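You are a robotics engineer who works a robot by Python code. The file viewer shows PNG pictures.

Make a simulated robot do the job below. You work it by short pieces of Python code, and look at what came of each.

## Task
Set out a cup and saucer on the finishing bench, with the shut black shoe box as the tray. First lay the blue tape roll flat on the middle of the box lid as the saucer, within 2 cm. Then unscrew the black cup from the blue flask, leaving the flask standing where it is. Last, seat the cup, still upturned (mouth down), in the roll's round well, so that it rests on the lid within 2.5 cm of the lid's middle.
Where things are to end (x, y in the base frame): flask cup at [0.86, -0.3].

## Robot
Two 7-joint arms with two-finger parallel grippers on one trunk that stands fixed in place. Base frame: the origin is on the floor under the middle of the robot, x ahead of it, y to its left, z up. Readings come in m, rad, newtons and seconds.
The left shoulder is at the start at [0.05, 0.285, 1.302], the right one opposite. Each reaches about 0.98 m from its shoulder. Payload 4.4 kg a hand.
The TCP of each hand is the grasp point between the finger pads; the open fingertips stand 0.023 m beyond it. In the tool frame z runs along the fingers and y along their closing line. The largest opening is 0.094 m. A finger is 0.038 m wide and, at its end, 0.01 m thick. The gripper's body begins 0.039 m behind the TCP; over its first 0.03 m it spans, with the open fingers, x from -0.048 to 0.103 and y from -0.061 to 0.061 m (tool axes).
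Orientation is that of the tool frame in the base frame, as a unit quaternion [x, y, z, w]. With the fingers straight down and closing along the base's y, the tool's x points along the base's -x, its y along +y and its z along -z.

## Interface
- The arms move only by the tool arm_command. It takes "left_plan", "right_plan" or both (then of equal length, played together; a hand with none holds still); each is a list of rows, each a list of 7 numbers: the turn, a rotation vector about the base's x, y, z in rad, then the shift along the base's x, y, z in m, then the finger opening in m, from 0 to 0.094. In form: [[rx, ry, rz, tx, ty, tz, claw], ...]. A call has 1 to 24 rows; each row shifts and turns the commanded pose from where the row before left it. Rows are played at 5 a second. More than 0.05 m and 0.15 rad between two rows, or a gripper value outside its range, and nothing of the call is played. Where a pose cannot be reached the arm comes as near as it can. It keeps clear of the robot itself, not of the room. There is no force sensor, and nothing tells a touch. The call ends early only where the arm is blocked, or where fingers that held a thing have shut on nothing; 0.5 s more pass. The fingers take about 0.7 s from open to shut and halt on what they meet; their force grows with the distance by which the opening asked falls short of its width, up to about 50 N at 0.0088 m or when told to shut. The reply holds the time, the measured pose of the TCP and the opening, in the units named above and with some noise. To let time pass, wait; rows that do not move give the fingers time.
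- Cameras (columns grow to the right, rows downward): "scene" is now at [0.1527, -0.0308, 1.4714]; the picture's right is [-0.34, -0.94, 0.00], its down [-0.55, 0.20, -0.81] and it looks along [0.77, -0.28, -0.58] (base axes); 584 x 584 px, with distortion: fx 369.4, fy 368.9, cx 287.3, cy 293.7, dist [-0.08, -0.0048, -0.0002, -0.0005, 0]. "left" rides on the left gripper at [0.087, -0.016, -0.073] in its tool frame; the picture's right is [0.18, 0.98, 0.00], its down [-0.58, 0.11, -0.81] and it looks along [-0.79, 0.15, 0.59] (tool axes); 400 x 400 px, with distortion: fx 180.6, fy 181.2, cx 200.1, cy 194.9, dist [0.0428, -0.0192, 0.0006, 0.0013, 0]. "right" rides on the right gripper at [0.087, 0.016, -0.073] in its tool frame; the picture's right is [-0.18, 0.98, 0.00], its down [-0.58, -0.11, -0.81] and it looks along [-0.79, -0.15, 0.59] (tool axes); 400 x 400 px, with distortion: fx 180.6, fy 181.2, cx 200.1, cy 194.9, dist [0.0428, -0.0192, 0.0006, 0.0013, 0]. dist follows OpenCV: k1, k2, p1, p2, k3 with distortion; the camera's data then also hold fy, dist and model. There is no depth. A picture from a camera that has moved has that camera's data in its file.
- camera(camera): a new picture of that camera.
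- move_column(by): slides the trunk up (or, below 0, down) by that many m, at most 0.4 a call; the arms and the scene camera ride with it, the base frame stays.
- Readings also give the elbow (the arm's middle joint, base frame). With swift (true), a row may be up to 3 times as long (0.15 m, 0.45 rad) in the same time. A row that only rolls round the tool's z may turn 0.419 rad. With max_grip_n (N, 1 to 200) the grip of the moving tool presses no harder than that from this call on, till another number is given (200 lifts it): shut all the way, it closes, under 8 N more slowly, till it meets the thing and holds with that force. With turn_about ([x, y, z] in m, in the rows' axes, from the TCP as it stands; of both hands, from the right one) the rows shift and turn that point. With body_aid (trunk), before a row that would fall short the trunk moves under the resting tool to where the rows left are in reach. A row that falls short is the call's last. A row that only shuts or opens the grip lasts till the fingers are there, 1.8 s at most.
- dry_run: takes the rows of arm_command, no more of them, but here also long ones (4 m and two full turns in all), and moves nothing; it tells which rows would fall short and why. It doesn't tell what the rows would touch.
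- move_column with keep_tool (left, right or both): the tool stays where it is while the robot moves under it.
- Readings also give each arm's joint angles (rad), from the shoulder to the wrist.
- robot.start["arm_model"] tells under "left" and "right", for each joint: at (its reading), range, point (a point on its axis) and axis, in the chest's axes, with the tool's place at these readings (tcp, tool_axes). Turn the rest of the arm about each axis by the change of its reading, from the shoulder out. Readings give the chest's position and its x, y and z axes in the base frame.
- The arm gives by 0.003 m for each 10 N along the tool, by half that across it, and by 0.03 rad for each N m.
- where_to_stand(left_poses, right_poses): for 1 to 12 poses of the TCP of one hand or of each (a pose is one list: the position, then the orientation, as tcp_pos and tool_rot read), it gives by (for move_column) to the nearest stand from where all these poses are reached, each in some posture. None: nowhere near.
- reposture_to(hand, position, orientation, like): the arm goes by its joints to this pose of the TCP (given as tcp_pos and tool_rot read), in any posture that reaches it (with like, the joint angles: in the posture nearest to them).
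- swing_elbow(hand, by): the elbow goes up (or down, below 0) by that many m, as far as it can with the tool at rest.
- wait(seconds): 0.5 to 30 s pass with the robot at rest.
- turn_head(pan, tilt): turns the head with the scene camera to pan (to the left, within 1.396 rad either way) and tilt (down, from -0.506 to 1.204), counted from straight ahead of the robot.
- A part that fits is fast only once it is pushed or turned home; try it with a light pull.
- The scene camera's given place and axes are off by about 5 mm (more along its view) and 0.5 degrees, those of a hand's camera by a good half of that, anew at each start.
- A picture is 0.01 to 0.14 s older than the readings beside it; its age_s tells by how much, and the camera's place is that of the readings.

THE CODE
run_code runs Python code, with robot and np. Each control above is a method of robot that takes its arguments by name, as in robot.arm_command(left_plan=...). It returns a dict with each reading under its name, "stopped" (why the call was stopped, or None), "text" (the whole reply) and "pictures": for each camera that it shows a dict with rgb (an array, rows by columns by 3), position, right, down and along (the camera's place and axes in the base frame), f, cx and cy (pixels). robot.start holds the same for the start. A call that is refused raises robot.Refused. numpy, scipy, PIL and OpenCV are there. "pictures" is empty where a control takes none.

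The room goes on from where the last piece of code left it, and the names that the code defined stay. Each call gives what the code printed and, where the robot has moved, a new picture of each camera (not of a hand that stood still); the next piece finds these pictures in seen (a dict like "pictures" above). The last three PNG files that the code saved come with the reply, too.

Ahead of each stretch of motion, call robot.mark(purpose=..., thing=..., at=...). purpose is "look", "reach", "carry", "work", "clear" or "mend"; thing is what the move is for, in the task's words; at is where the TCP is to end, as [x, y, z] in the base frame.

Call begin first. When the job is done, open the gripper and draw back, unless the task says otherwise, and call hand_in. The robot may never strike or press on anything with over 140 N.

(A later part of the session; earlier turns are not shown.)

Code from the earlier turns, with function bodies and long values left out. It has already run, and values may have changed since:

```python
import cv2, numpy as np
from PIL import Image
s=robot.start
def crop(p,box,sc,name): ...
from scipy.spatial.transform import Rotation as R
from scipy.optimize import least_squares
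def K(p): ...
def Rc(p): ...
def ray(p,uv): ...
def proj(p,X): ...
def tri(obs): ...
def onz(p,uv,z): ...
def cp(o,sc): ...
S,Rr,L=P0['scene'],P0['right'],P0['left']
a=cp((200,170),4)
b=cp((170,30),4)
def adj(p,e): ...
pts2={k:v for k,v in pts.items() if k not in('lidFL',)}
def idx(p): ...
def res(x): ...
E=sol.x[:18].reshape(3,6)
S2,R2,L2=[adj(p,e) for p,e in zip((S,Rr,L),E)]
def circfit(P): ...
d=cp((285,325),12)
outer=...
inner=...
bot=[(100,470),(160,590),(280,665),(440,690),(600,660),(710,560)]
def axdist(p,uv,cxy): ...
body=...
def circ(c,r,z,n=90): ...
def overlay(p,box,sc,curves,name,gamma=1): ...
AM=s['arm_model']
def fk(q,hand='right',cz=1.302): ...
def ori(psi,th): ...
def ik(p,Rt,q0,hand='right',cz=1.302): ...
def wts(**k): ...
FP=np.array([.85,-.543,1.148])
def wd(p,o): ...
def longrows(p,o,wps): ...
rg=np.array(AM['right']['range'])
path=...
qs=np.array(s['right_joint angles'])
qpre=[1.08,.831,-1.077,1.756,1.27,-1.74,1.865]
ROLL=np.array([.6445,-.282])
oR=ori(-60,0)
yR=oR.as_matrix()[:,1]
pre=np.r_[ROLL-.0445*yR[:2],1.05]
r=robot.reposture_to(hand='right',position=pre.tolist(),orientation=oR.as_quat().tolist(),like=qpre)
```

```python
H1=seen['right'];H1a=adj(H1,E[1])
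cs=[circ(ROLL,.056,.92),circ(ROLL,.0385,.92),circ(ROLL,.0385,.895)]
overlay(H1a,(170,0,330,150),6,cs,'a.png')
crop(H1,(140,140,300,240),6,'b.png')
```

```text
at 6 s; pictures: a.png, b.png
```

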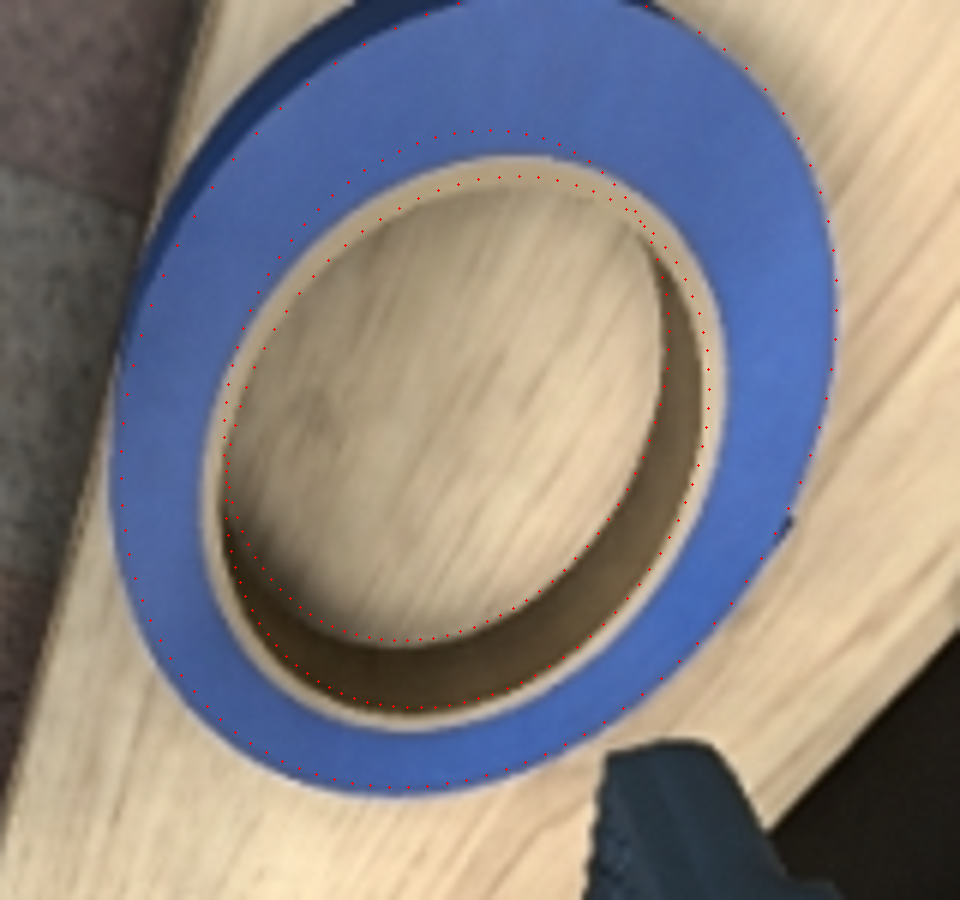

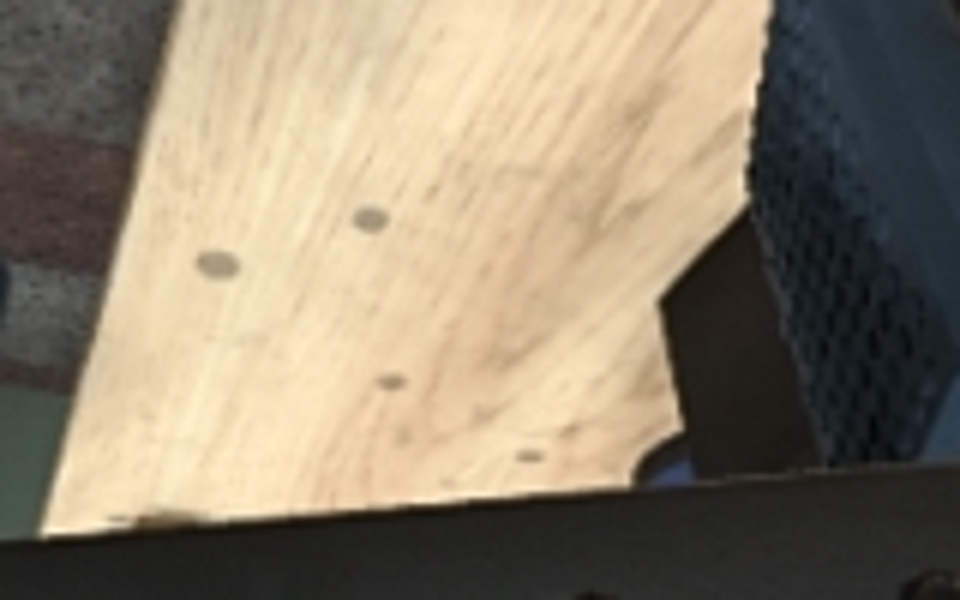

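```python
g=cp((140,140),6);h=cp((170,0),6)
pts2.pop('rolltop',None)
pts2['knot1'].append((H1,g(217,265)));pts2['knot2'].append((H1,g(370,219)));pts2['knot4'].append((H1,g(391,382)));pts2['botNR'].append((H1,g(660,302)))
pts2['knot5']=[(S,a(794,526)),(Rr,b(135,428)),(H1,g(529,456))]
def idx(p): return p.get('cam',0 if p is S else 2 if p is L else 1)
# circle observations: (picture, uv, cx-name, cy-name, r-name, z-name)
CO=[]
def addc(p,conv,l,*nm):
    for u in l: CO.append((p,conv(*u),nm))
addc(S,d,outer,'rx','ry','ro','rz');addc(S,d,inner,'rx','ry','ri','rz');addc(S,d,bot,'rx','ry','ro','bz')
addc(H1,h,[(110,450),(140,630),(240,748),(400,797),(560,757),(700,640),(820,440),(836,280),(770,95),(300,75),(190,195)],'rx','ry','ro','rz')
addc(H1,h,[(223,510),(260,630),(340,700),(420,714),(540,675),(650,555),(701,400),(670,275),(520,186),(400,213),(290,315)],'rx','ry','ri','rz')
addc(H1,h,[(400,647),(510,615),(610,525),(655,420),(660,310)],'rx','ry','ri','bz')
V=dict(rx=.6445,ry=-.282,ro=.056,ri=.038,rz=.92,bz=.895,fx=.85,fy=-.543,fr=.0375)
AO=[(S if p is S2 else Rr,uv) for p,uv in body]
def solve():
    global E,V,PT
    names=list(pts2);vn=list(V)
    X0=np.array([tri(pts2[k])[0] for k in names])
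    def res(x):
        E=x[:18].reshape(3,6);v=dict(zip(vn,x[18:18+len(vn)]));X=x[18+len(vn):].reshape(-1,3);cache={}
        def cam(p):
            if id(p) not in cache: cache[id(p)]=adj(p,E[idx(p)])
            return cache[id(p)]
        r=[]
        for k,Xi in zip(names,X):
            for p,uv in pts2[k]: r+=list((proj(cam(p),Xi)[0]-uv)/(0.5 if k not in('brush','knob','corner','cuptop') else 1.2))
            if k[:4] in('knot','botN'): r.append((Xi[2]-v['bz'])/.0005)
        for p,uv,nm in CO:
            X_=onz(cam(p),uv,v[nm[3]]);sg=.6*np.linalg.norm(X_-p['position'])/p['f']
            r.append((np.hypot(X_[0]-v[nm[0]],X_[1]-v[nm[1]])-v[nm[2]])/sg)
        for p,uv in AO:
            c_=np.array([v['fx'],v['fy']]);sg=.6*np.linalg.norm(np.r_[c_,1.03]-p['position'])/p['f']
            r.append((abs(axdist(cam(p),uv,c_)[0])-v['fr'])/sg)
        for e_,sg in zip(E,(1,.55,.55)): r+=list(e_[:3]/(0.006*sg))+list(e_[3:]/(np.array([.004,.004,.007])*sg))
        return np.array(r)
    so=least_squares(res,np.r_[E.ravel(),list(V.values()),X0.ravel()],loss='soft_l1',x_scale=.001)
    E=so.x[:18].reshape(3,6);V=dict(zip(vn,so.x[18:18+len(vn)]));PT=dict(zip(names,so.x[18+len(vn):].reshape(-1,3)))
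    sd=np.sqrt(np.diag(np.linalg.inv(so.jac.T@so.jac)))
    print(E,so.cost,len(so.fun));print({k:(round(float(v),4),round(float(q),4)) for (k,v),q in zip(V.items(),sd[18:])})
    for k in PT:
        if k[:3] in('lid','cup'):print(k,PT[k])
solve()
```

```text
[[-0.0074  0.002   0.001   0.0001  0.0001  0.0004]
 [ 0.0014  0.0016 -0.0033  0.0025 -0.0007  0.0026]
 [-0.0003 -0.0002  0.0011  0.0003  0.0006 -0.0022]] 15.98072481200806 179
{'rx': (0.6465, 0.0014), 'ry': (-0.2823, 0.0012), 'ro': (0.057, 0.0004), 'ri': (0.0385, 0.0003), 'rz': (0.9197, 0.0026), 'bz': (0.8959, 0.0026), 'fx': (0.8479, 0.0024), 'fy': (-0.5398, 0.0017), 'fr': (0.0374, 0.0006)}
lidNL [ 0.7604 -0.1424  1.0129]
lidNR [ 0.7638 -0.4583  1.0125]
lidFR [ 0.9537 -0.4573  1.015 ]
cuptop [ 0.8495 -0.5407  1.1585]
at 6 s; pictures: none, as the robot has not moved
```

```python
CMD=dict(p=pre.copy(),o=oR,g=.094)
def st(r):
    o=R.from_quat(r['right_tool_rot'])
    print('t',r['time'],'stop',r['stopped'],'tcp',r['right_tcp_pos'],'err mm',(np.array(r['right_tcp_pos'])-CMD['p'])*1000,'rot err',(o*CMD['o'].inv()).as_rotvec(),'w',r['right_gripper_width'],'q',r['right_joint angles'],'chest',r['chest position'][2])
def seg(p0,o0,g0,p1,o1,g1,n,ease=True):
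    rv=(o1*o0.inv()).as_rotvec();out=[]
    for i in range(1,n+1):
        t=i/n;u=(.5*t+.5*(3*t*t-2*t**3)) if ease else t
        out.append((np.array(p0)+(np.array(p1)-p0)*u,R.from_rotvec(rv*u)*o0,g0+(g1-g0)*min(1,t*1.6)))
    return out
def line(p1,o1=None,g1=None,n=5):
    return seg(CMD['p'],CMD['o'],CMD['g'],p1,CMD['o'] if o1 is None else o1,CMD['g'] if g1 is None else g1,n)
def dry(w): print(robot.dry_run(right_plan=longrows(CMD['p'],CMD['o'],w))['text'])
def play(w,**k):
    r=robot.arm_command(right_plan=longrows(CMD['p'],CMD['o'],w),**k)
    CMD.update(p=np.array(w[-1][0],float),o=w[-1][1],g=w[-1][2]);st(r);return r
ROLL=np.array([.646,-.2823])
gp=np.r_[ROLL-.0455*yR[:2],.925]
w=line(gp,g1=.05,n=7);dry(w)
robot.mark(purpose='reach',thing='blue tape roll',at=gp.tolist())
r=play(w+[(gp,oR,0.)],max_grip_n=30)
```

```text
every row is in reach
t 8.8 stop None tcp [0.6068, -0.3048, 0.9247] err mm [ 0.2042  0.25   -0.3   ] rot err [0.0003 0.0045 0.0027] w 0.0207 q [0.897, 0.764, -1.129, 1.609, 1.101, -1.532, 1.792] chest 1.3018
at 9 s; pictures: scene, right
```

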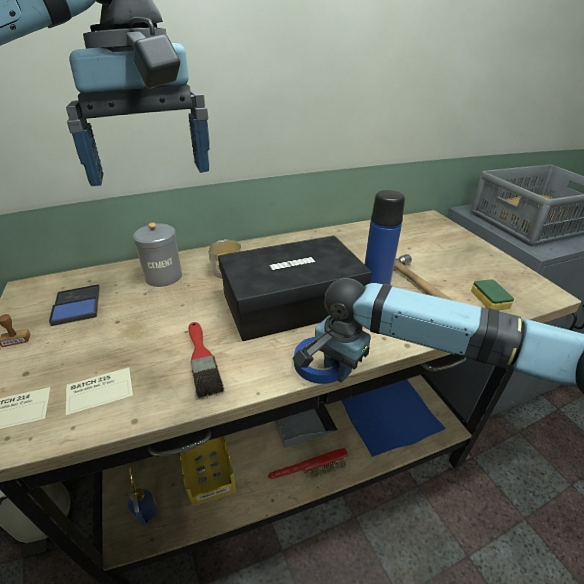

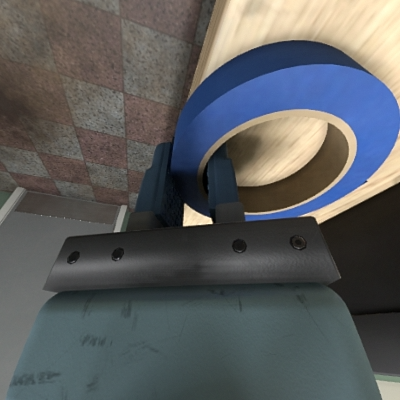

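```python
H2=seen['right']
from scipy.interpolate import BSpline
def bez(P,n,o1=None,g1=None,ow=(0,1),gw=(0,1)):
    P=np.array(P,float);k=min(3,len(P)-1);kn=np.r_[[0]*k,np.linspace(0,1,len(P)-k+1),[1]*k]
    B=BSpline(kn,P,k)(np.linspace(0,1,400));sL=np.r_[0,np.cumsum(np.linalg.norm(np.diff(B,axis=0),axis=1))];sL/=sL[-1]
    o0,g0=CMD['o'],CMD['g'];o1=o0 if o1 is None else o1;g1=g0 if g1 is None else g1;rv=(o1*o0.inv()).as_rotvec();out=[]
    for i in range(1,n+1):
        t=i/n;u=.4*t+.6*(3*t*t-2*t**3)
        uo=np.clip((u-ow[0])/(ow[1]-ow[0]),0,1);ug=np.clip((u-gw[0])/(gw[1]-gw[0]),0,1)
        out.append((np.array([np.interp(u,sL,B[:,j]) for j in range(3)]),R.from_rotvec(rv*uo)*o0,float(g0+(g1-g0)*ug)))
    return out
LID=np.array([.859,-.300])
tp=np.r_[LID-.046*yR[:2],1.062]
w=bez([gp,gp+[0,0,.09],[gp[0]+.01,gp[1],1.10],[tp[0]-.07,tp[1],1.105],[tp[0],tp[1],1.10],tp],14)
print(np.array([x[0] for x in w]));dry(w)
robot.mark(purpose='carry',thing='blue tape roll',at=[float(tp[0]),float(tp[1]),1.042])
r=play(w)
```

```text
[[ 0.6066 -0.3051  0.9389]
 [ 0.6069 -0.3051  0.9586]
 [ 0.6077 -0.3051  0.9833]
 [ 0.6099 -0.3052  1.0117]
 [ 0.6155 -0.3057  1.0427]
 [ 0.6297 -0.3073  1.0727]
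 [ 0.6572 -0.3107  1.0923]
 [ 0.6903 -0.3147  1.1005]
 [ 0.7235 -0.3182  1.1028]
 [ 0.7548 -0.3207  1.1027]
 [ 0.7832 -0.3222  1.1003]
 [ 0.806  -0.3228  1.0915]
 [ 0.8173 -0.323   1.0757]
 [ 0.8192 -0.323   1.062 ]]
every row is in reach
t 12.1 stop None tcp [0.8187, -0.323, 1.0618] err mm [-0.4628  0.     -0.2   ] rot err [-0.0015  0.0055  0.0027] w 0.0207 q [1.297, 0.387, -1.086, 0.775, 1.124, -1.646, 1.354] chest 1.3021
at 12 s; pictures: scene, right
```

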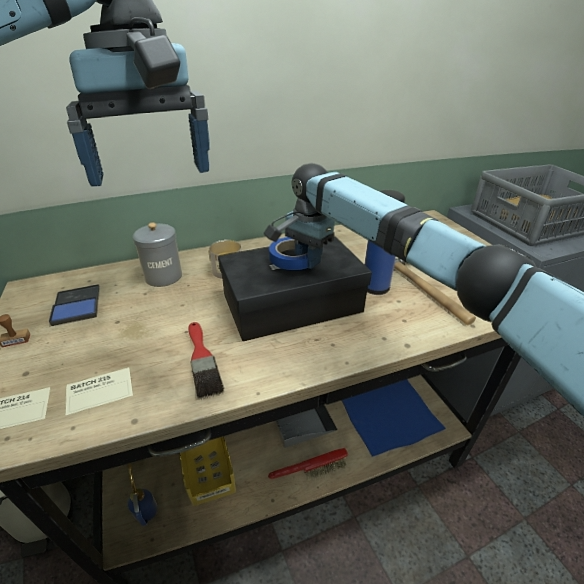

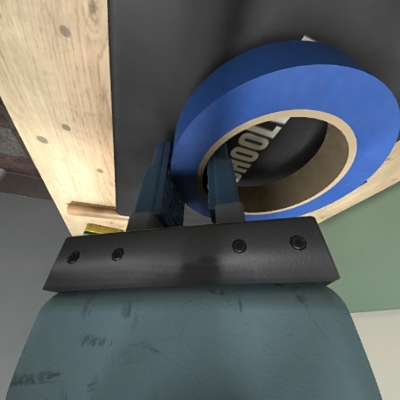

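```python
H3=seen['right'];S3=seen['scene'];S3['cam']=0
def ln(a_,b_,n=200): return np.linspace(a_,b_,n)
NL,NR,FR=PT['lidNL'],PT['lidNR'],PT['lidFR'];FL=NL+FR-NR
print((NL+FR)/2)
cs=[ln(NL,NR),ln(NR,FR),ln(FR,FL),np.array([PT[k] for k in PT if k[:4]=='knot']),circ(LID,.057,.9197+.137),circ(LID,.0385,.9197+.137)]
overlay(adj(H3,E[1]),(0,0,400,260),3,cs,'a.png',.7)
crop(H3,(0,0,140,240),5,'b.png')
```

```text
[ 0.857  -0.2999  1.014 ]
at 12 s; pictures: a.png, b.png
```

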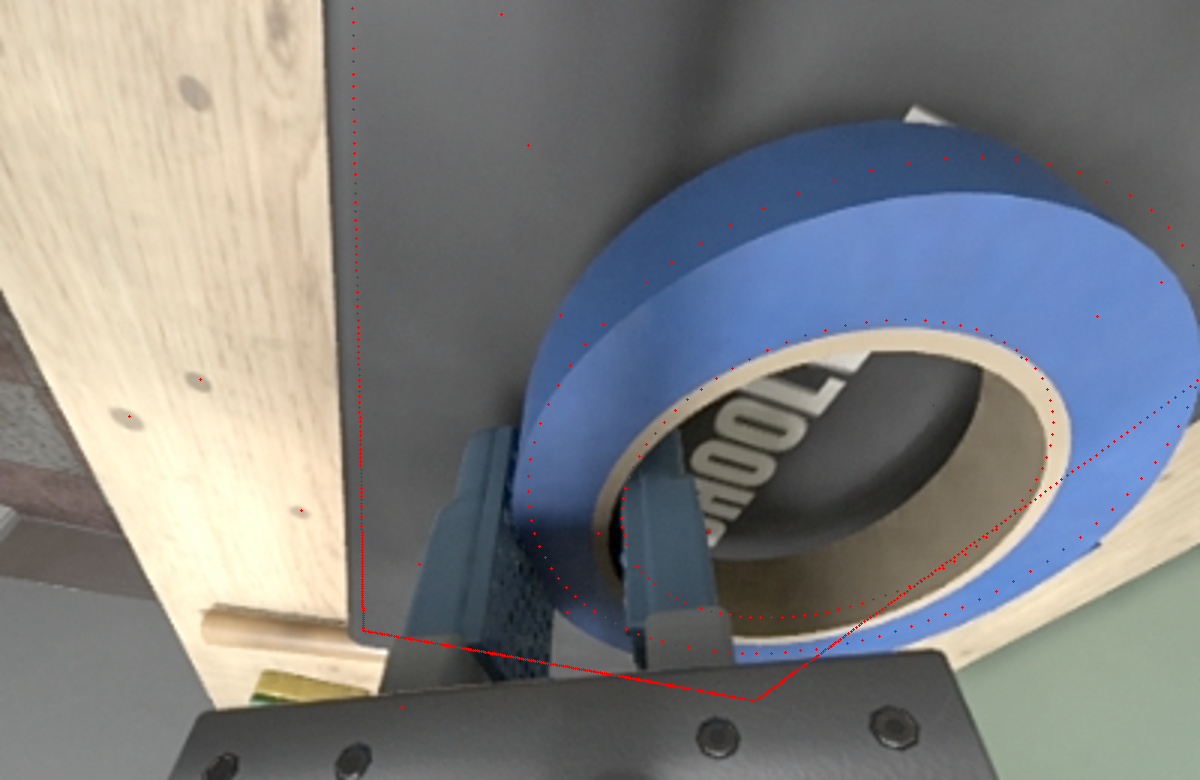

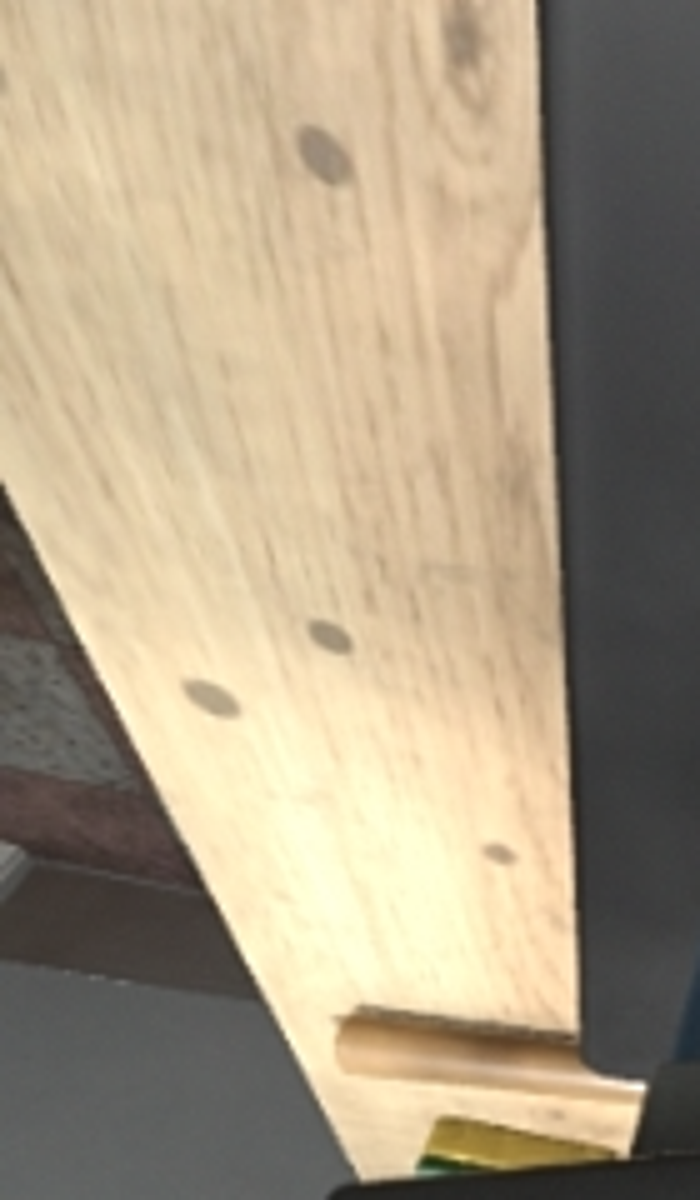

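```python
k5=cp((0,0),5);k3=cp((0,0),3)
pts2['knot1'].append((H3,k5(211,699)));pts2['knot2'].append((H3,k5(330,637)));pts2['knot4'].append((H3,k5(499,854)))
pts2['lidNR'].append((H3,k5(591,1063)))
oc=[(530,430),(600,335),(700,263),(820,213),(960,191),(1080,209),(1170,268),(1190,430),(1130,515),(1000,606),(920,641),(525,560)]
ic=[(700,408),(790,366),(890,351),(980,369),(1030,410),(1046,460),(1020,520),(950,580),(860,618),(760,636)]
bc=[(560,310),(650,212),(770,145),(890,120)]
addc(H2,k3,oc,'r2x','r2y','ro','rz');addc(H2,k3,ic,'r2x','r2y','ri','rz');addc(H2,k3,bc,'r2x','r2y','ro','bz')
addc(H2,k3,[(980,400),(950,460),(890,515),(810,550),(740,560)],'r2x','r2y','ri','bz')
V.update(r2x=.646,r2y=-.282)
solve()
c2=[V['r2x'],V['r2y']]
overlay(adj(H2,E[1]),(0,0,400,260),3,[circ(c2,V['ro'],V['rz']),circ(c2,V['ri'],V['rz']),circ(c2,V['ro'],V['bz'])],'a.png',.7)
```

```text
[[-0.0055  0.003   0.0018 -0.0009 -0.0011  0.0051]
 [-0.0036 -0.0013 -0.003   0.0056 -0.0015  0.0042]
 [-0.0019 -0.0013  0.0005 -0.0011  0.0015 -0.0002]] 35.520933034351906 218
{'rx': (0.648, 0.0013), 'ry': (-0.2819, 0.0012), 'ro': (0.0564, 0.0003), 'ri': (0.0378, 0.0002), 'rz': (0.9232, 0.0027), 'bz': (0.8987, 0.0027), 'fx': (0.8489, 0.0025), 'fy': (-0.5389, 0.0015), 'fr': (0.0372, 0.0005), 'r2x': (0.6478, 0.0014), 'r2y': (-0.2824, 0.0014)}
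lidNL [ 0.7625 -0.1435  1.0147]
lidNR [ 0.7644 -0.4571  1.0165]
lidFR [ 0.9545 -0.4571  1.0175]
cuptop [ 0.85   -0.5395  1.1602]
at 12 s; pictures: a.png
```

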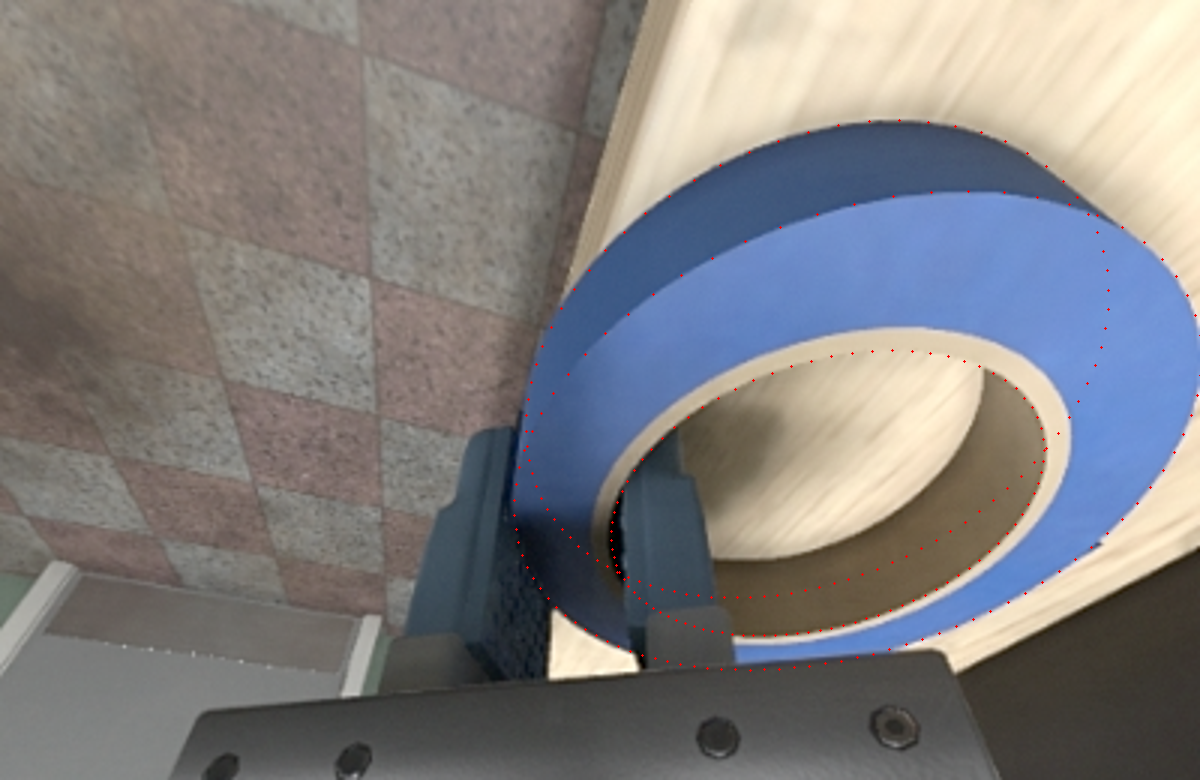

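```python
tp2=np.r_[tp[:2],1.0422]
robot.mark(purpose='carry',thing='blue tape roll',at=tp2.tolist())
r=play(line(tp2,n=4))
```

```text
t 13.1 stop None tcp [0.8196, -0.3225, 1.0435] err mm [0.4372 0.5    1.3   ] rot err [0.001  0.0017 0.0027] w 0.0207 q [1.288, 0.384, -1.117, 0.757, 1.141, -1.607, 1.349] chest 1.3019
at 13 s; pictures: scene, right
```

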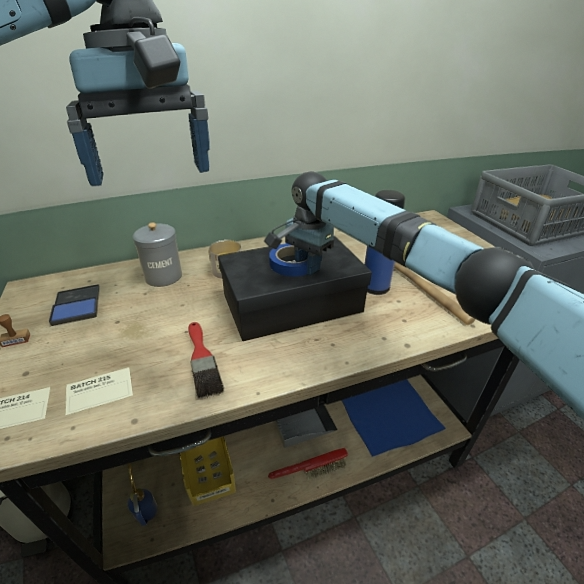

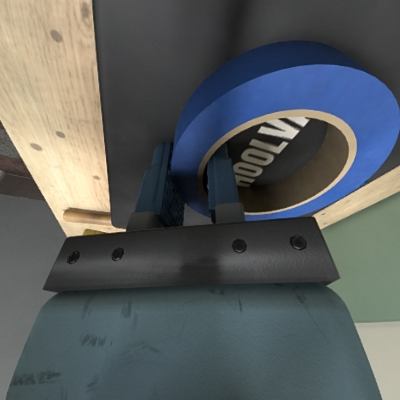

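```python
H4=seen['right']
FC=np.array([.849,-.539]);FP=np.r_[FC,1.153]
for th in (25,30,35):
  for p1,p2 in((-68,32),(-73,37),(-78,42),(-83,47),(-88,52)):
    w=[(tp2+[0,0,.1],oR,.05),(FP+[-.02,.03,.06],ori(p1,th),.094)]+[(FP,ori(ps,th),.094) for ps in np.linspace(p1,p2,7)]
    print(th,p1,p2,round(wd(FP,ori(p1,th)),3),end=' ');dry(w)
```

```text
25 -68 32 0.796 every row is in reach
25 -73 37 0.801 every row is in reach
25 -78 42 0.807 every row is in reach
25 -83 47 0.812 every row is in reach
25 -88 52 0.818 every row is in reach
30 -68 32 0.789 every row is in reach
30 -73 37 0.795 every row is in reach
30 -78 42 0.801 every row is in reach
30 -83 47 0.808 every row is in reach
30 -88 52 0.815 every row is in reach
35 -68 32 0.782 every row is in reach
35 -73 37 0.789 every row is in reach
35 -78 42 0.797 every row is in reach
35 -83 47 0.804 every row is in reach
35 -88 52 0.812 every row is in reach
at 13 s; pictures: scene
```

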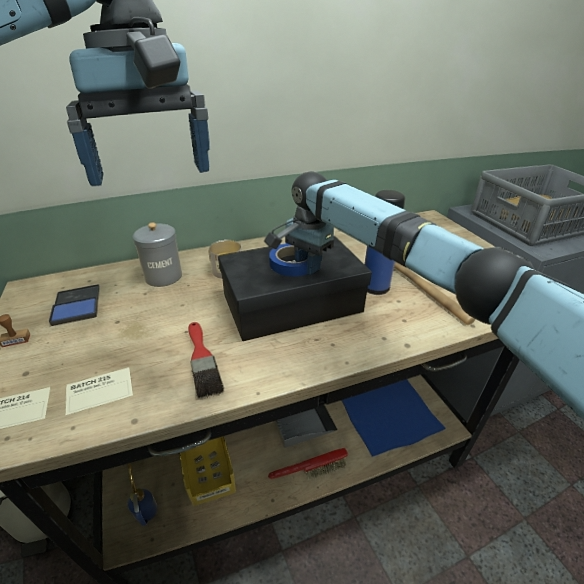

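```python
TH=25;PS0=-78;PS1=42
def hd(ps): return np.array([np.cos(np.radians(ps)),np.sin(np.radians(ps)),0])
robot.mark(purpose='clear',thing='blue tape roll',at=(tp2+[0,0,.045]).tolist())
r=play([(tp2,oR,.045)]+seg(tp2,oR,.045,tp2+[0,0,.045],oR,.045,3,ease=False))
H5=r['pictures'].get('right') or robot.camera(camera='right')['pictures']['right']
pg=FP-.075*hd(PS0)+[0,0,.025]
robot.mark(purpose='reach',thing='black cup',at=FP.tolist())
w=bez([CMD['p'],CMD['p']+[0,-.01,.06],pg-.06*hd(PS0)+[0,0,.005],pg],9,ori(PS0,TH),.094,gw=(.1,.7))
r=play(w)
```

```text
t 14.5 stop None tcp [0.8183, -0.3221, 1.0874] err mm [-0.8628  0.9     0.2   ] rot err [0.0003 0.0045 0.0027] w 0.0447 q [1.33, 0.394, -1.096, 0.789, 1.143, -1.674, 1.363] chest 1.3018
t 16.8 stop None tcp [0.8324, -0.4662, 1.1787] err mm [-1.0066 -0.5611  0.7   ] rot err [-0.0037 -0.0019 -0.0001] w 0.0938 q [1.482, 0.496, -1.234, 0.754, 0.859, -1.703, 1.524] chest 1.3012
at 17 s; pictures: scene, right
```

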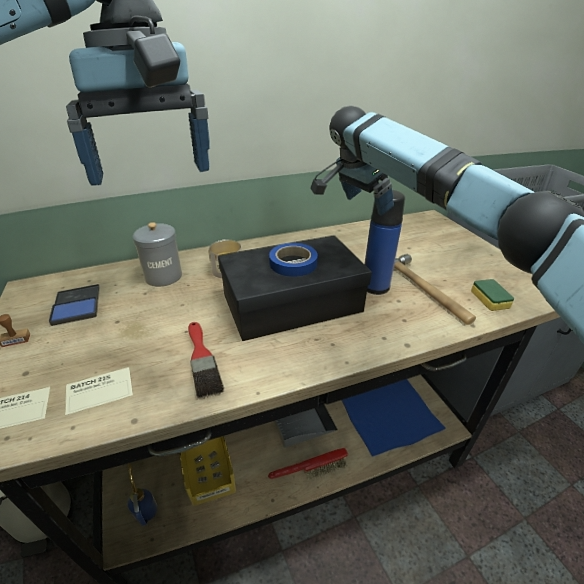

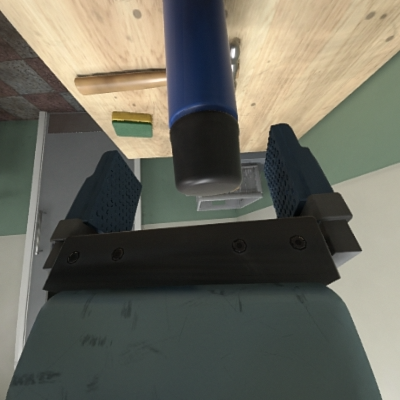

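```python
H6=seen['right'];S6=seen['scene'];S6['cam']=0
cs=[circ(FC,.0372,z) for z in(.95,1.0,1.087)]+[circ(FC,.0365,1.097),circ(FC,.034,1.155),circ(FC,.029,1.161)]
overlay(adj(H6,E[1]),(140,0,270,210),5,cs,'a.png',.6)
overlay(adj(H5,E[1]),(130,0,400,260),3,[circ(LID+[.001,0],V['ro'],1.042),circ(LID+[.001,0],V['ri'],1.042)],'b.png',.7)
def edge(p,u,v,du=4,ax=0):
    im=np.asarray(p['rgb']).astype(float);u=int(round(u));v=int(round(v))
    l=im[v,u-du:u+du+1] if ax==0 else im[v-du:v+du+1,u]
    gdt=np.linalg.norm(np.diff(l,axis=0),axis=1);i=int(np.argmax(gdt));lo=max(0,i-1);hi=min(len(gdt),i+2)
    x=(np.arange(lo,hi)*gdt[lo:hi]).sum()/gdt[lo:hi].sum()+.5-du
    return (u+x,v) if ax==0 else (u,v+x)
H6a=adj(H6,E[1]);sil=[]
for v in list(range(5,120,15))+[128,140,150,165,178]:
    ul=np.interp(v,[0,120,180],[162,169,175]);ur=np.interp(v,[0,120,180],[223,238,241])
    A_,B_=edge(H6,ul,v),edge(H6,ur,v);print(v,np.round(A_[0],1),np.round(B_[0],1),np.array(axdist(H6a,A_,FC)),np.array(axdist(H6a,B_,FC)))
    sil.append((v,A_,B_))
```

```text
5 162.6 223.5 [-0.0356  0.9301] [0.0392 0.9441]
20 163.4 225.1 [-0.0354  0.9531] [0.0389 0.9662]
35 163.9 227.3 [-0.0357  0.9752] [0.0393 0.9878]
50 164.7 230.8 [-0.0356  0.9962] [0.0411 1.0094]
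65 165.7 230.6 [-0.0352  1.0164] [0.039  1.0277]
80 166.4 235.2 [-0.0352  1.036 ] [0.0419 1.0483]
95 167.4 234.7 [-0.0349  1.055 ] [0.0395 1.0654]
110 167.7 236.4 [-0.0354  1.0735] [0.0394 1.0832]
128 169.4 238.4 [-0.0346  1.0948] [0.0392 1.1038]
140 169.8 238.5 [-0.0348  1.1087] [0.0379 1.1168]
150 171.6 239.4 [-0.0334  1.1198] [0.0375 1.1277]
165 173.3 239.3 [-0.0324  1.1363] [0.0357 1.1432]
178 174.5 241.3 [-0.0319  1.1503] [0.0361 1.1569]
at 17 s; pictures: a.png, b.png
```

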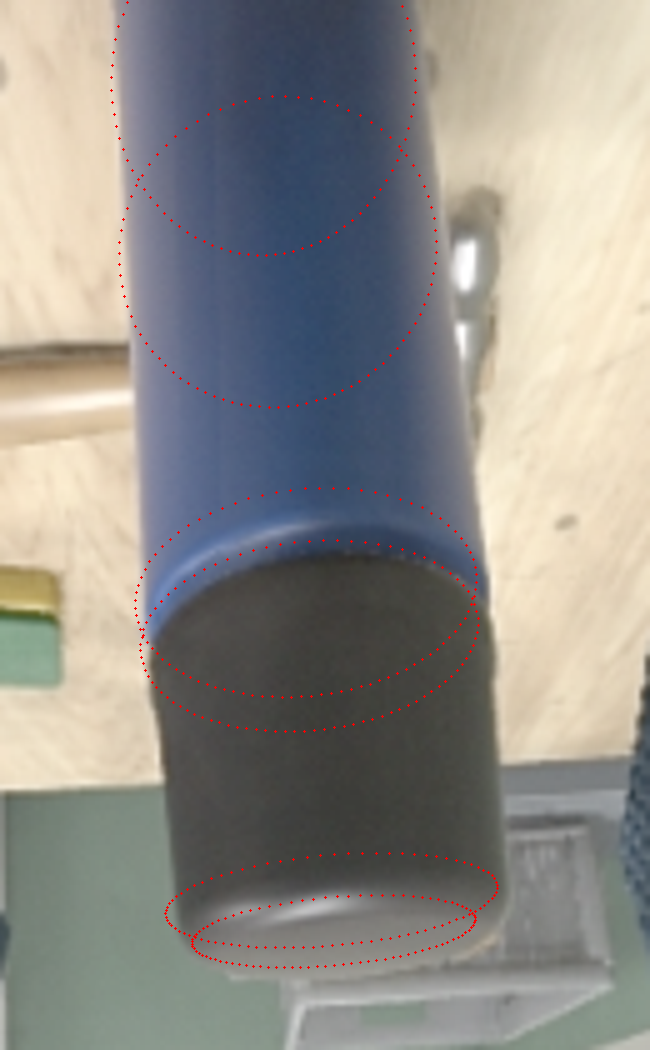

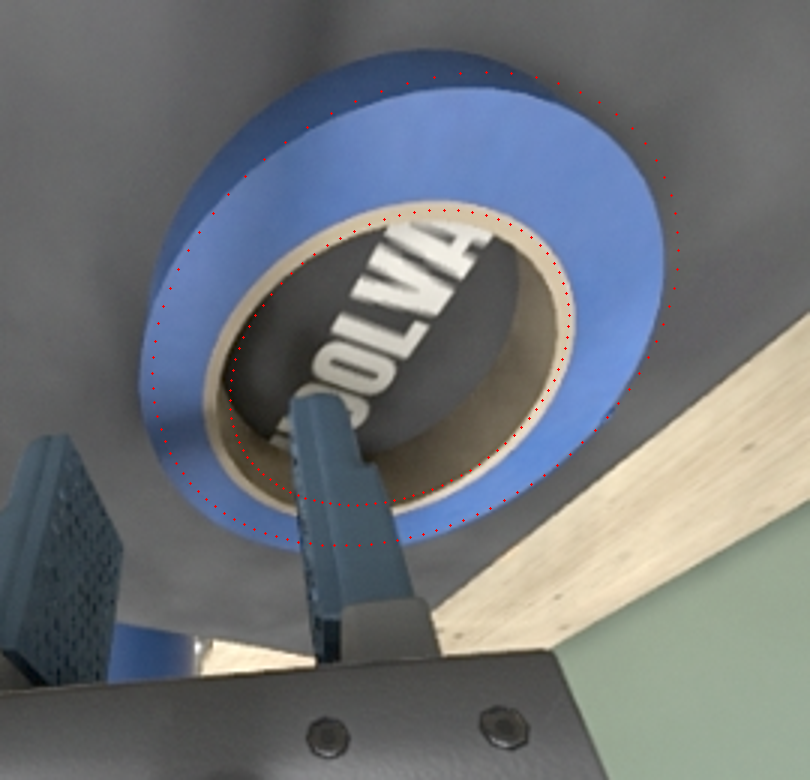

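```python
for v,A_,B_ in sil:
    if v<115:
        AO.append((H6,A_))
        if v not in(50,80): AO.append((H6,B_))
pts2['corner'].append((H6,(105,131))) if False else None
b3=cp((130,0),3)
addc(H5,b3,[(141,370),(190,235),(300,135),(400,95),(480,87),(580,112),(650,195),(664,270),(635,375),(560,465),(460,526),(260,541),(180,490)],'r3x','r3y','ro','r3z')
addc(H5,b3,[(223,390),(250,315),(310,255),(380,227),(520,252),(556,320),(535,395),(475,465),(410,500),(270,491),(235,450)],'r3x','r3y','ri','r3z')
addc(H5,b3,[(270,105),(350,62),(430,48),(510,62)],'r3x','r3y','ro','lz')
V.update(r3x=.859,r3y=-.3,r3z=1.042,lz=1.018)
solve()
def tool_of(p):  # tool pose from the given (nominal) camera pose
    return Rc(p)@Mct.T, p['position']-Rc(p)@Mct.T@tct
Rt0=R.from_quat([0.498,0.867,-0.001,-0.001]).as_matrix()
Mct=Rt0.T@Rc(H1);tct=Rt0.T@(H1['position']-[0.6051,-0.3045,1.0504]);print(Mct,tct)
Rt,pt=tool_of(H6)
cs=[ln(pt+Rt@[x,y,.023],pt+Rt@[x,y,-.023],12) for x in(-.019,.019) for y in(-.047,.047)]
overlay(adj(H6,E[1]),(40,110,360,270),4,cs,'a.png',.55)
crop(S6,(260,230,330,285),12,'b.png')
```

```text
[[-0.0066  0.0025  0.0009 -0.0004 -0.0013  0.0054]
 [-0.0026 -0.0014 -0.003   0.0054 -0.0017  0.0049]
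 [-0.0014 -0.0011  0.0005 -0.0012  0.0012  0.    ]] 44.42724206410754 260
{'rx': (0.6479, 0.0013), 'ry': (-0.2822, 0.0011), 'ro': (0.0564, 0.0003), 'ri': (0.0378, 0.0002), 'rz': (0.9224, 0.0025), 'bz': (0.898, 0.0025), 'fx': (0.8508, 0.0013), 'fy': (-0.5398, 0.0012), 'fr': (0.0374, 0.0003), 'r2x': (0.6477, 0.0013), 'r2y': (-0.2829, 0.0014), 'r3x': (0.858, 0.0013), 'r3y': (-0.3024, 0.0013), 'r3z': (1.0429, 0.0026), 'lz': (1.0187, 0.0031)}
lidNL [ 0.7626 -0.1437  1.0137]
lidNR [ 0.7643 -0.4572  1.0159]
lidFR [ 0.9547 -0.4574  1.0165]
cuptop [ 0.8507 -0.5398  1.159 ]
[[-0.1853 -0.5828 -0.7912]
 [ 0.9827 -0.1083 -0.1504]
 [ 0.0021 -0.8053  0.5927]] [ 0.0877  0.0166 -0.0713]
at 17 s; pictures: a.png, b.png
```

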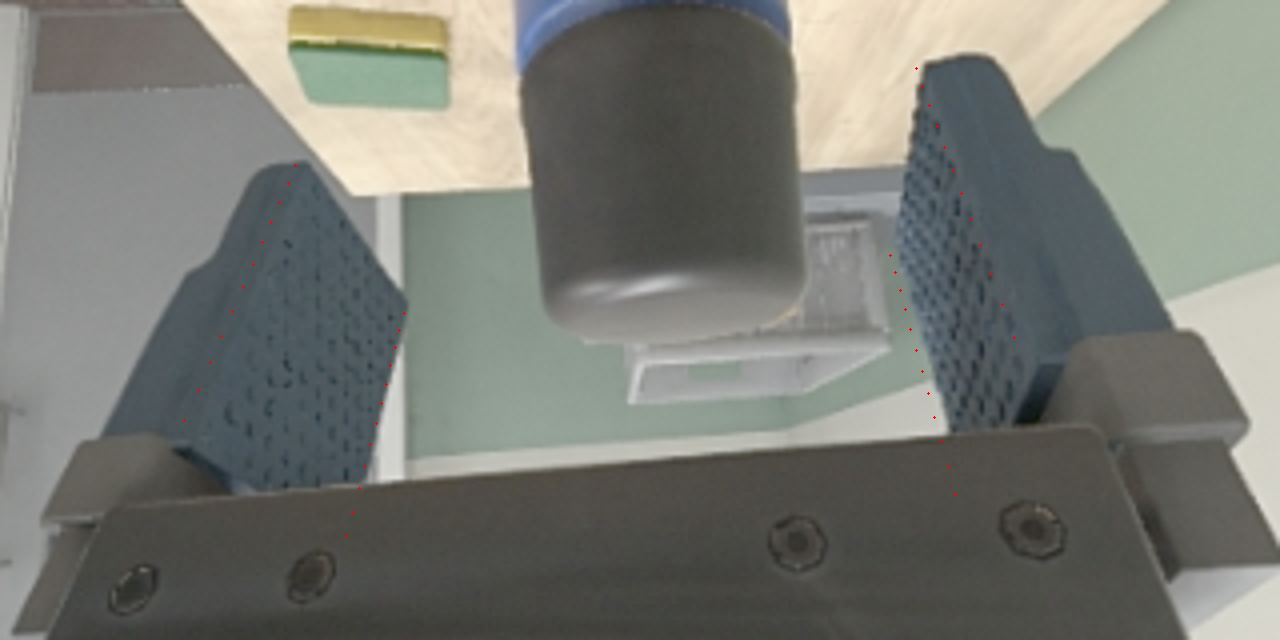

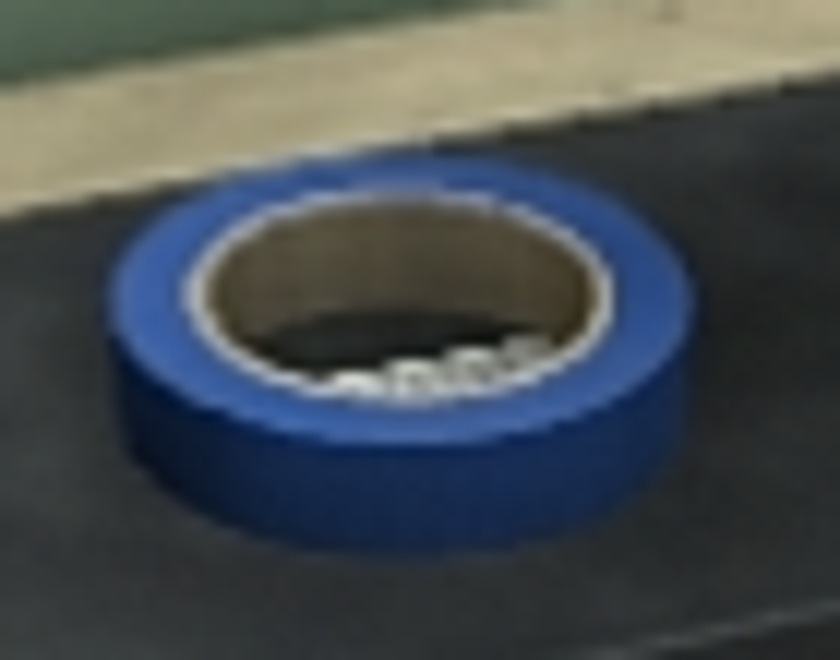

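```python
for i in range(6):
    q=robot.camera(camera='right');p=q['pictures']['right']
    print(q.get('time'),q.get('right_tcp_pos'),q.get('right_tool_rot'),p['position'],p['along'],p['right'])
print(q.keys())
for p,tp_,qq in((Rr,s['right_tcp_pos'],s['right_tool_rot']),(H6,r['right_tcp_pos'],r['right_tool_rot'])):
    M=R.from_quat(qq).as_matrix();print(M.T@(p['position']-tp_),(M.T@Rc(p)).T.ravel())
print(r['pictures'].keys())
```

```text
None None None [ 0.8255 -0.3546  1.2072] [ 0.0592 -0.978  -0.1997] [0.9959 0.0442 0.0786]
None None None [ 0.8255 -0.3546  1.2072] [ 0.0592 -0.978  -0.1997] [0.9959 0.0442 0.0786]
None None None [ 0.8255 -0.3546  1.2072] [ 0.0592 -0.978  -0.1997] [0.9959 0.0442 0.0786]
None None None [ 0.8255 -0.3546  1.2072] [ 0.0592 -0.978  -0.1997] [0.9959 0.0442 0.0786]
None None None [ 0.8255 -0.3546  1.2072] [ 0.0592 -0.978  -0.1997] [0.9959 0.0442 0.0786]
None None None [ 0.8255 -0.3546  1.2072] [ 0.0592 -0.978  -0.1997] [0.9959 0.0442 0.0786]
dict_keys(['stopped', 'text', 'taken', 'pictures'])
[ 0.0876  0.0172 -0.0729] [-0.1864  0.9825  0.0023 -0.5814 -0.1086 -0.8063 -0.7919 -0.1516  0.5915]
[ 0.0879  0.0165 -0.0729] [-0.1812  0.9834 -0.0003 -0.5837 -0.1079 -0.8048 -0.7914 -0.1456  0.5936]
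dict_keys([])
at 17 s; pictures: none, as the robot has not moved
```

```python
Ms=[Mct,R.from_quat(s['right_tool_rot']).as_matrix().T@Rc(Rr),R.from_quat(r['right_tool_rot']).as_matrix().T@Rc(H6)]
Mct=R.from_matrix(np.array(Ms)).mean().as_matrix();tct=np.array([.0874,.0163,-.0728])
Rt,pt=tool_of(H6);f4=cp((40,110),4)
FO=[((1,-1),f4(303,160)),((-1,-1),f4(409,302)),((1,1),f4(924,63)),((-1,1),f4(896,238))]
V.update(pw=.019,tz=.023)
def extra(cam,v):
    r=[(v['pw']-.019)/.0005,(v['tz']-.023)/.0005]
    for (sx,sy),uv in FO: r+=list((proj(cam(H6),pt+Rt@[sx*v['pw'],sy*.047,v['tz']])[0]-uv)/.7)
    r.append((v['r3z']-v['rz']-.1188)/.0006);r.append((v['lz']-v['bz']-.1188)/.0006)
    return r
def solve():
    global E,V,PT
    names=list(pts2);vn=list(V)
    X0=np.array([tri(pts2[k])[0] for k in names])
    def res(x):
        E=x[:18].reshape(3,6);v=dict(zip(vn,x[18:18+len(vn)]));X=x[18+len(vn):].reshape(-1,3);cache={}
        def cam(p):
            if id(p) not in cache: cache[id(p)]=adj(p,E[idx(p)])
            return cache[id(p)]
        r=extra(cam,v)
        for k,Xi in zip(names,X):
            for p,uv in pts2[k]: r+=list((proj(cam(p),Xi)[0]-uv)/(0.5 if k not in('brush','knob','corner','cuptop') else 1.2))
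            if k[:4] in('knot','botN'): r.append((Xi[2]-v['bz'])/.0005)
        for p,uv,nm in CO:
            X_=onz(cam(p),uv,v[nm[3]]);sg=.8*np.linalg.norm(X_-p['position'])/p['f']
            r.append((np.hypot(X_[0]-v[nm[0]],X_[1]-v[nm[1]])-v[nm[2]])/sg)
        for p,uv in AO:
            c_=np.array([v['fx'],v['fy']]);sg=.8*np.linalg.norm(np.r_[c_,1.03]-p['position'])/p['f']
            r.append((abs(axdist(cam(p),uv,c_)[0])-v['fr'])/sg)
        for e_,sg in zip(E,(1,.55,.55)): r+=list(e_[:3]/(0.006*sg))+list(e_[3:]/(np.array([.004,.004,.007])*sg))
        return np.array(r)
    so=least_squares(res,np.r_[E.ravel(),list(V.values()),X0.ravel()],loss='soft_l1',x_scale=.001)
    E=so.x[:18].reshape(3,6);V=dict(zip(vn,so.x[18:18+len(vn)]));PT=dict(zip(names,so.x[18+len(vn):].reshape(-1,3)))
    sd=np.sqrt(np.diag(np.linalg.inv(so.jac.T@so.jac)))
    print(E,so.cost,len(so.fun));print({k:(round(float(v),4),round(float(q),4)) for (k,v),q in zip(V.items(),sd[18:])})
    for k in PT:
        if k[:3] in('lid','cup'):print(k,PT[k])
solve()
FC=np.array([V['fx'],V['fy']]);H6a=adj(H6,E[1])
for v,A_,B_ in sil[-6:]: print(np.array(axdist(H6a,A_,FC)),np.array(axdist(H6a,B_,FC)))
cs=[circ(FC,.0368,1.102),circ(FC,.034,1.158),circ(FC,.028,1.164)]
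overlay(H6a,(150,90,260,210),8,cs,'a.png',.6)
```

```text
[[-0.0064  0.0022  0.0012  0.0005 -0.0007  0.0041]
 [-0.0011 -0.0003 -0.0027  0.0042 -0.0014  0.0052]
 [-0.0012 -0.0014  0.0008 -0.0012  0.001  -0.0005]] 37.63756961828396 272
{'rx': (0.6472, 0.0005), 'ry': (-0.2827, 0.0006), 'ro': (0.0567, 0.0003), 'ri': (0.0379, 0.0002), 'rz': (0.9221, 0.0009), 'bz': (0.8975, 0.0009), 'fx': (0.8499, 0.0005), 'fy': (-0.5403, 0.0012), 'fr': (0.0374, 0.0004), 'r2x': (0.6471, 0.0006), 'r2y': (-0.2838, 0.0006), 'r3x': (0.8576, 0.0005), 'r3y': (-0.3034, 0.0006), 'r3z': (1.0419, 0.001), 'lz': (1.0163, 0.0011), 'pw': (0.0182, 0.0004), 'tz': (0.023, 0.0005)}
lidNL [ 0.7622 -0.144   1.0134]
lidNR [ 0.7636 -0.4577  1.0157]
lidFR [ 0.954  -0.4578  1.0164]
cuptop [ 0.8496 -0.5403  1.1591]
[-0.0375  1.0726] [0.0376 1.0818]
[-0.0366  1.0939] [0.0374 1.1026]
[-0.0369  1.1079] [0.0361 1.1157]
[-0.0355  1.1191] [0.0357 1.1266]
[-0.0345  1.1356] [0.0338 1.1423]
[-0.034   1.1496] [0.0342 1.156 ]
at 17 s; pictures: a.png
```

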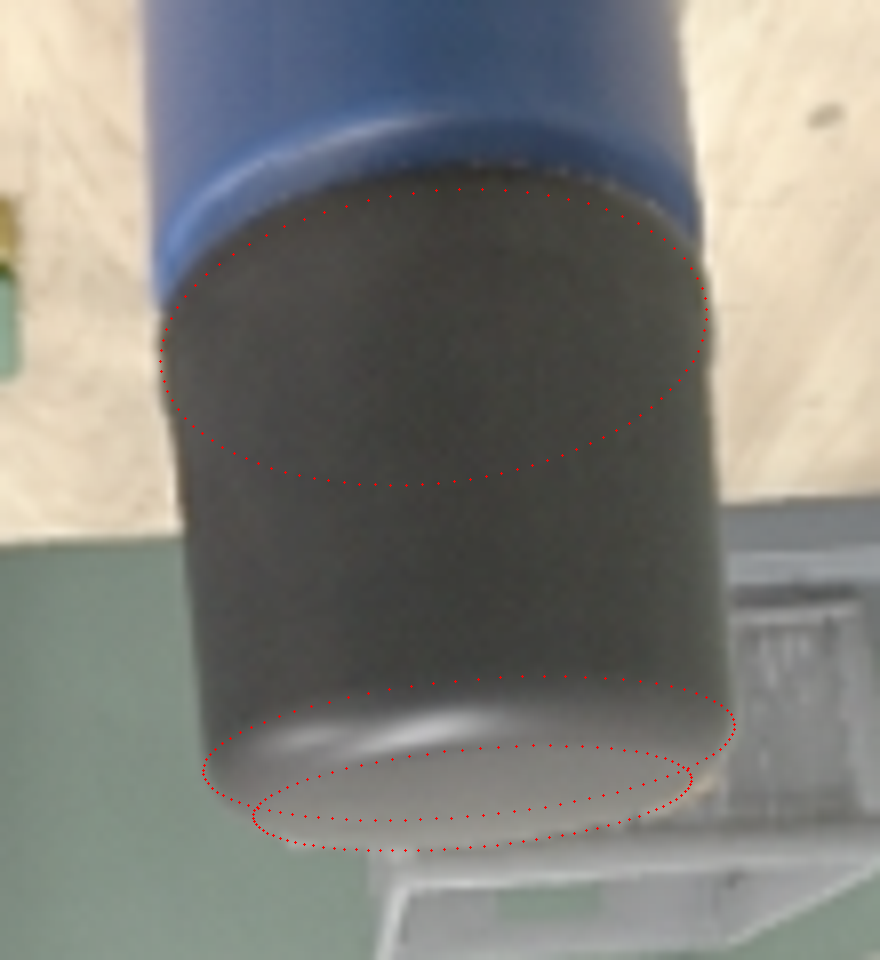

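```python
FC=np.array([.850,-.5403]);FP=np.r_[FC,1.146]
robot.mark(purpose='reach',thing='black cup',at=FP.tolist())
r=play(line(FP,n=5)+[(FP,ori(PS0,TH),0.)],max_grip_n=200)
def avgpic(cam,n=8):
    ps=[robot.camera(camera=cam)['pictures'][cam] for _ in range(n)]
    p=dict(ps[-1]);p['rgb']=np.mean([np.asarray(x['rgb'],float) for x in ps],0);p['cam']=0 if cam=='scene' else 1;return p
G0=avgpic('right');SG0=avgpic('scene')
def hp(p,box,sc,gain=25):
    im=np.asarray(p['rgb'],float).mean(2);x=cv2.GaussianBlur(im,(0,0),.7)-cv2.GaussianBlur(im,(0,0),3)
    return Image.fromarray(np.clip(128+gain*x,0,255).astype(np.uint8)).crop(box).resize(((box[2]-box[0])*sc,(box[3]-box[1])*sc),Image.BICUBIC)
hp(G0,(120,0,280,230),4,50).save('a.png')
overlay(adj(G0,E[1]),(120,0,280,230),4,[circ(FC,.037,1.099),circ(FC,.0374,1.03)],'b.png',.6)
```

```text
t 19.3 stop None tcp [0.8503, -0.5403, 1.1464] err mm [0.3 0.  0.4] rot err [-0.0035 -0.0015  0.0012] w 0.0723 q [1.485, 0.449, -1.248, 0.461, 0.853, -1.529, 1.347] chest 1.3017
at 19 s; pictures: scene, right, a.png, b.png
```

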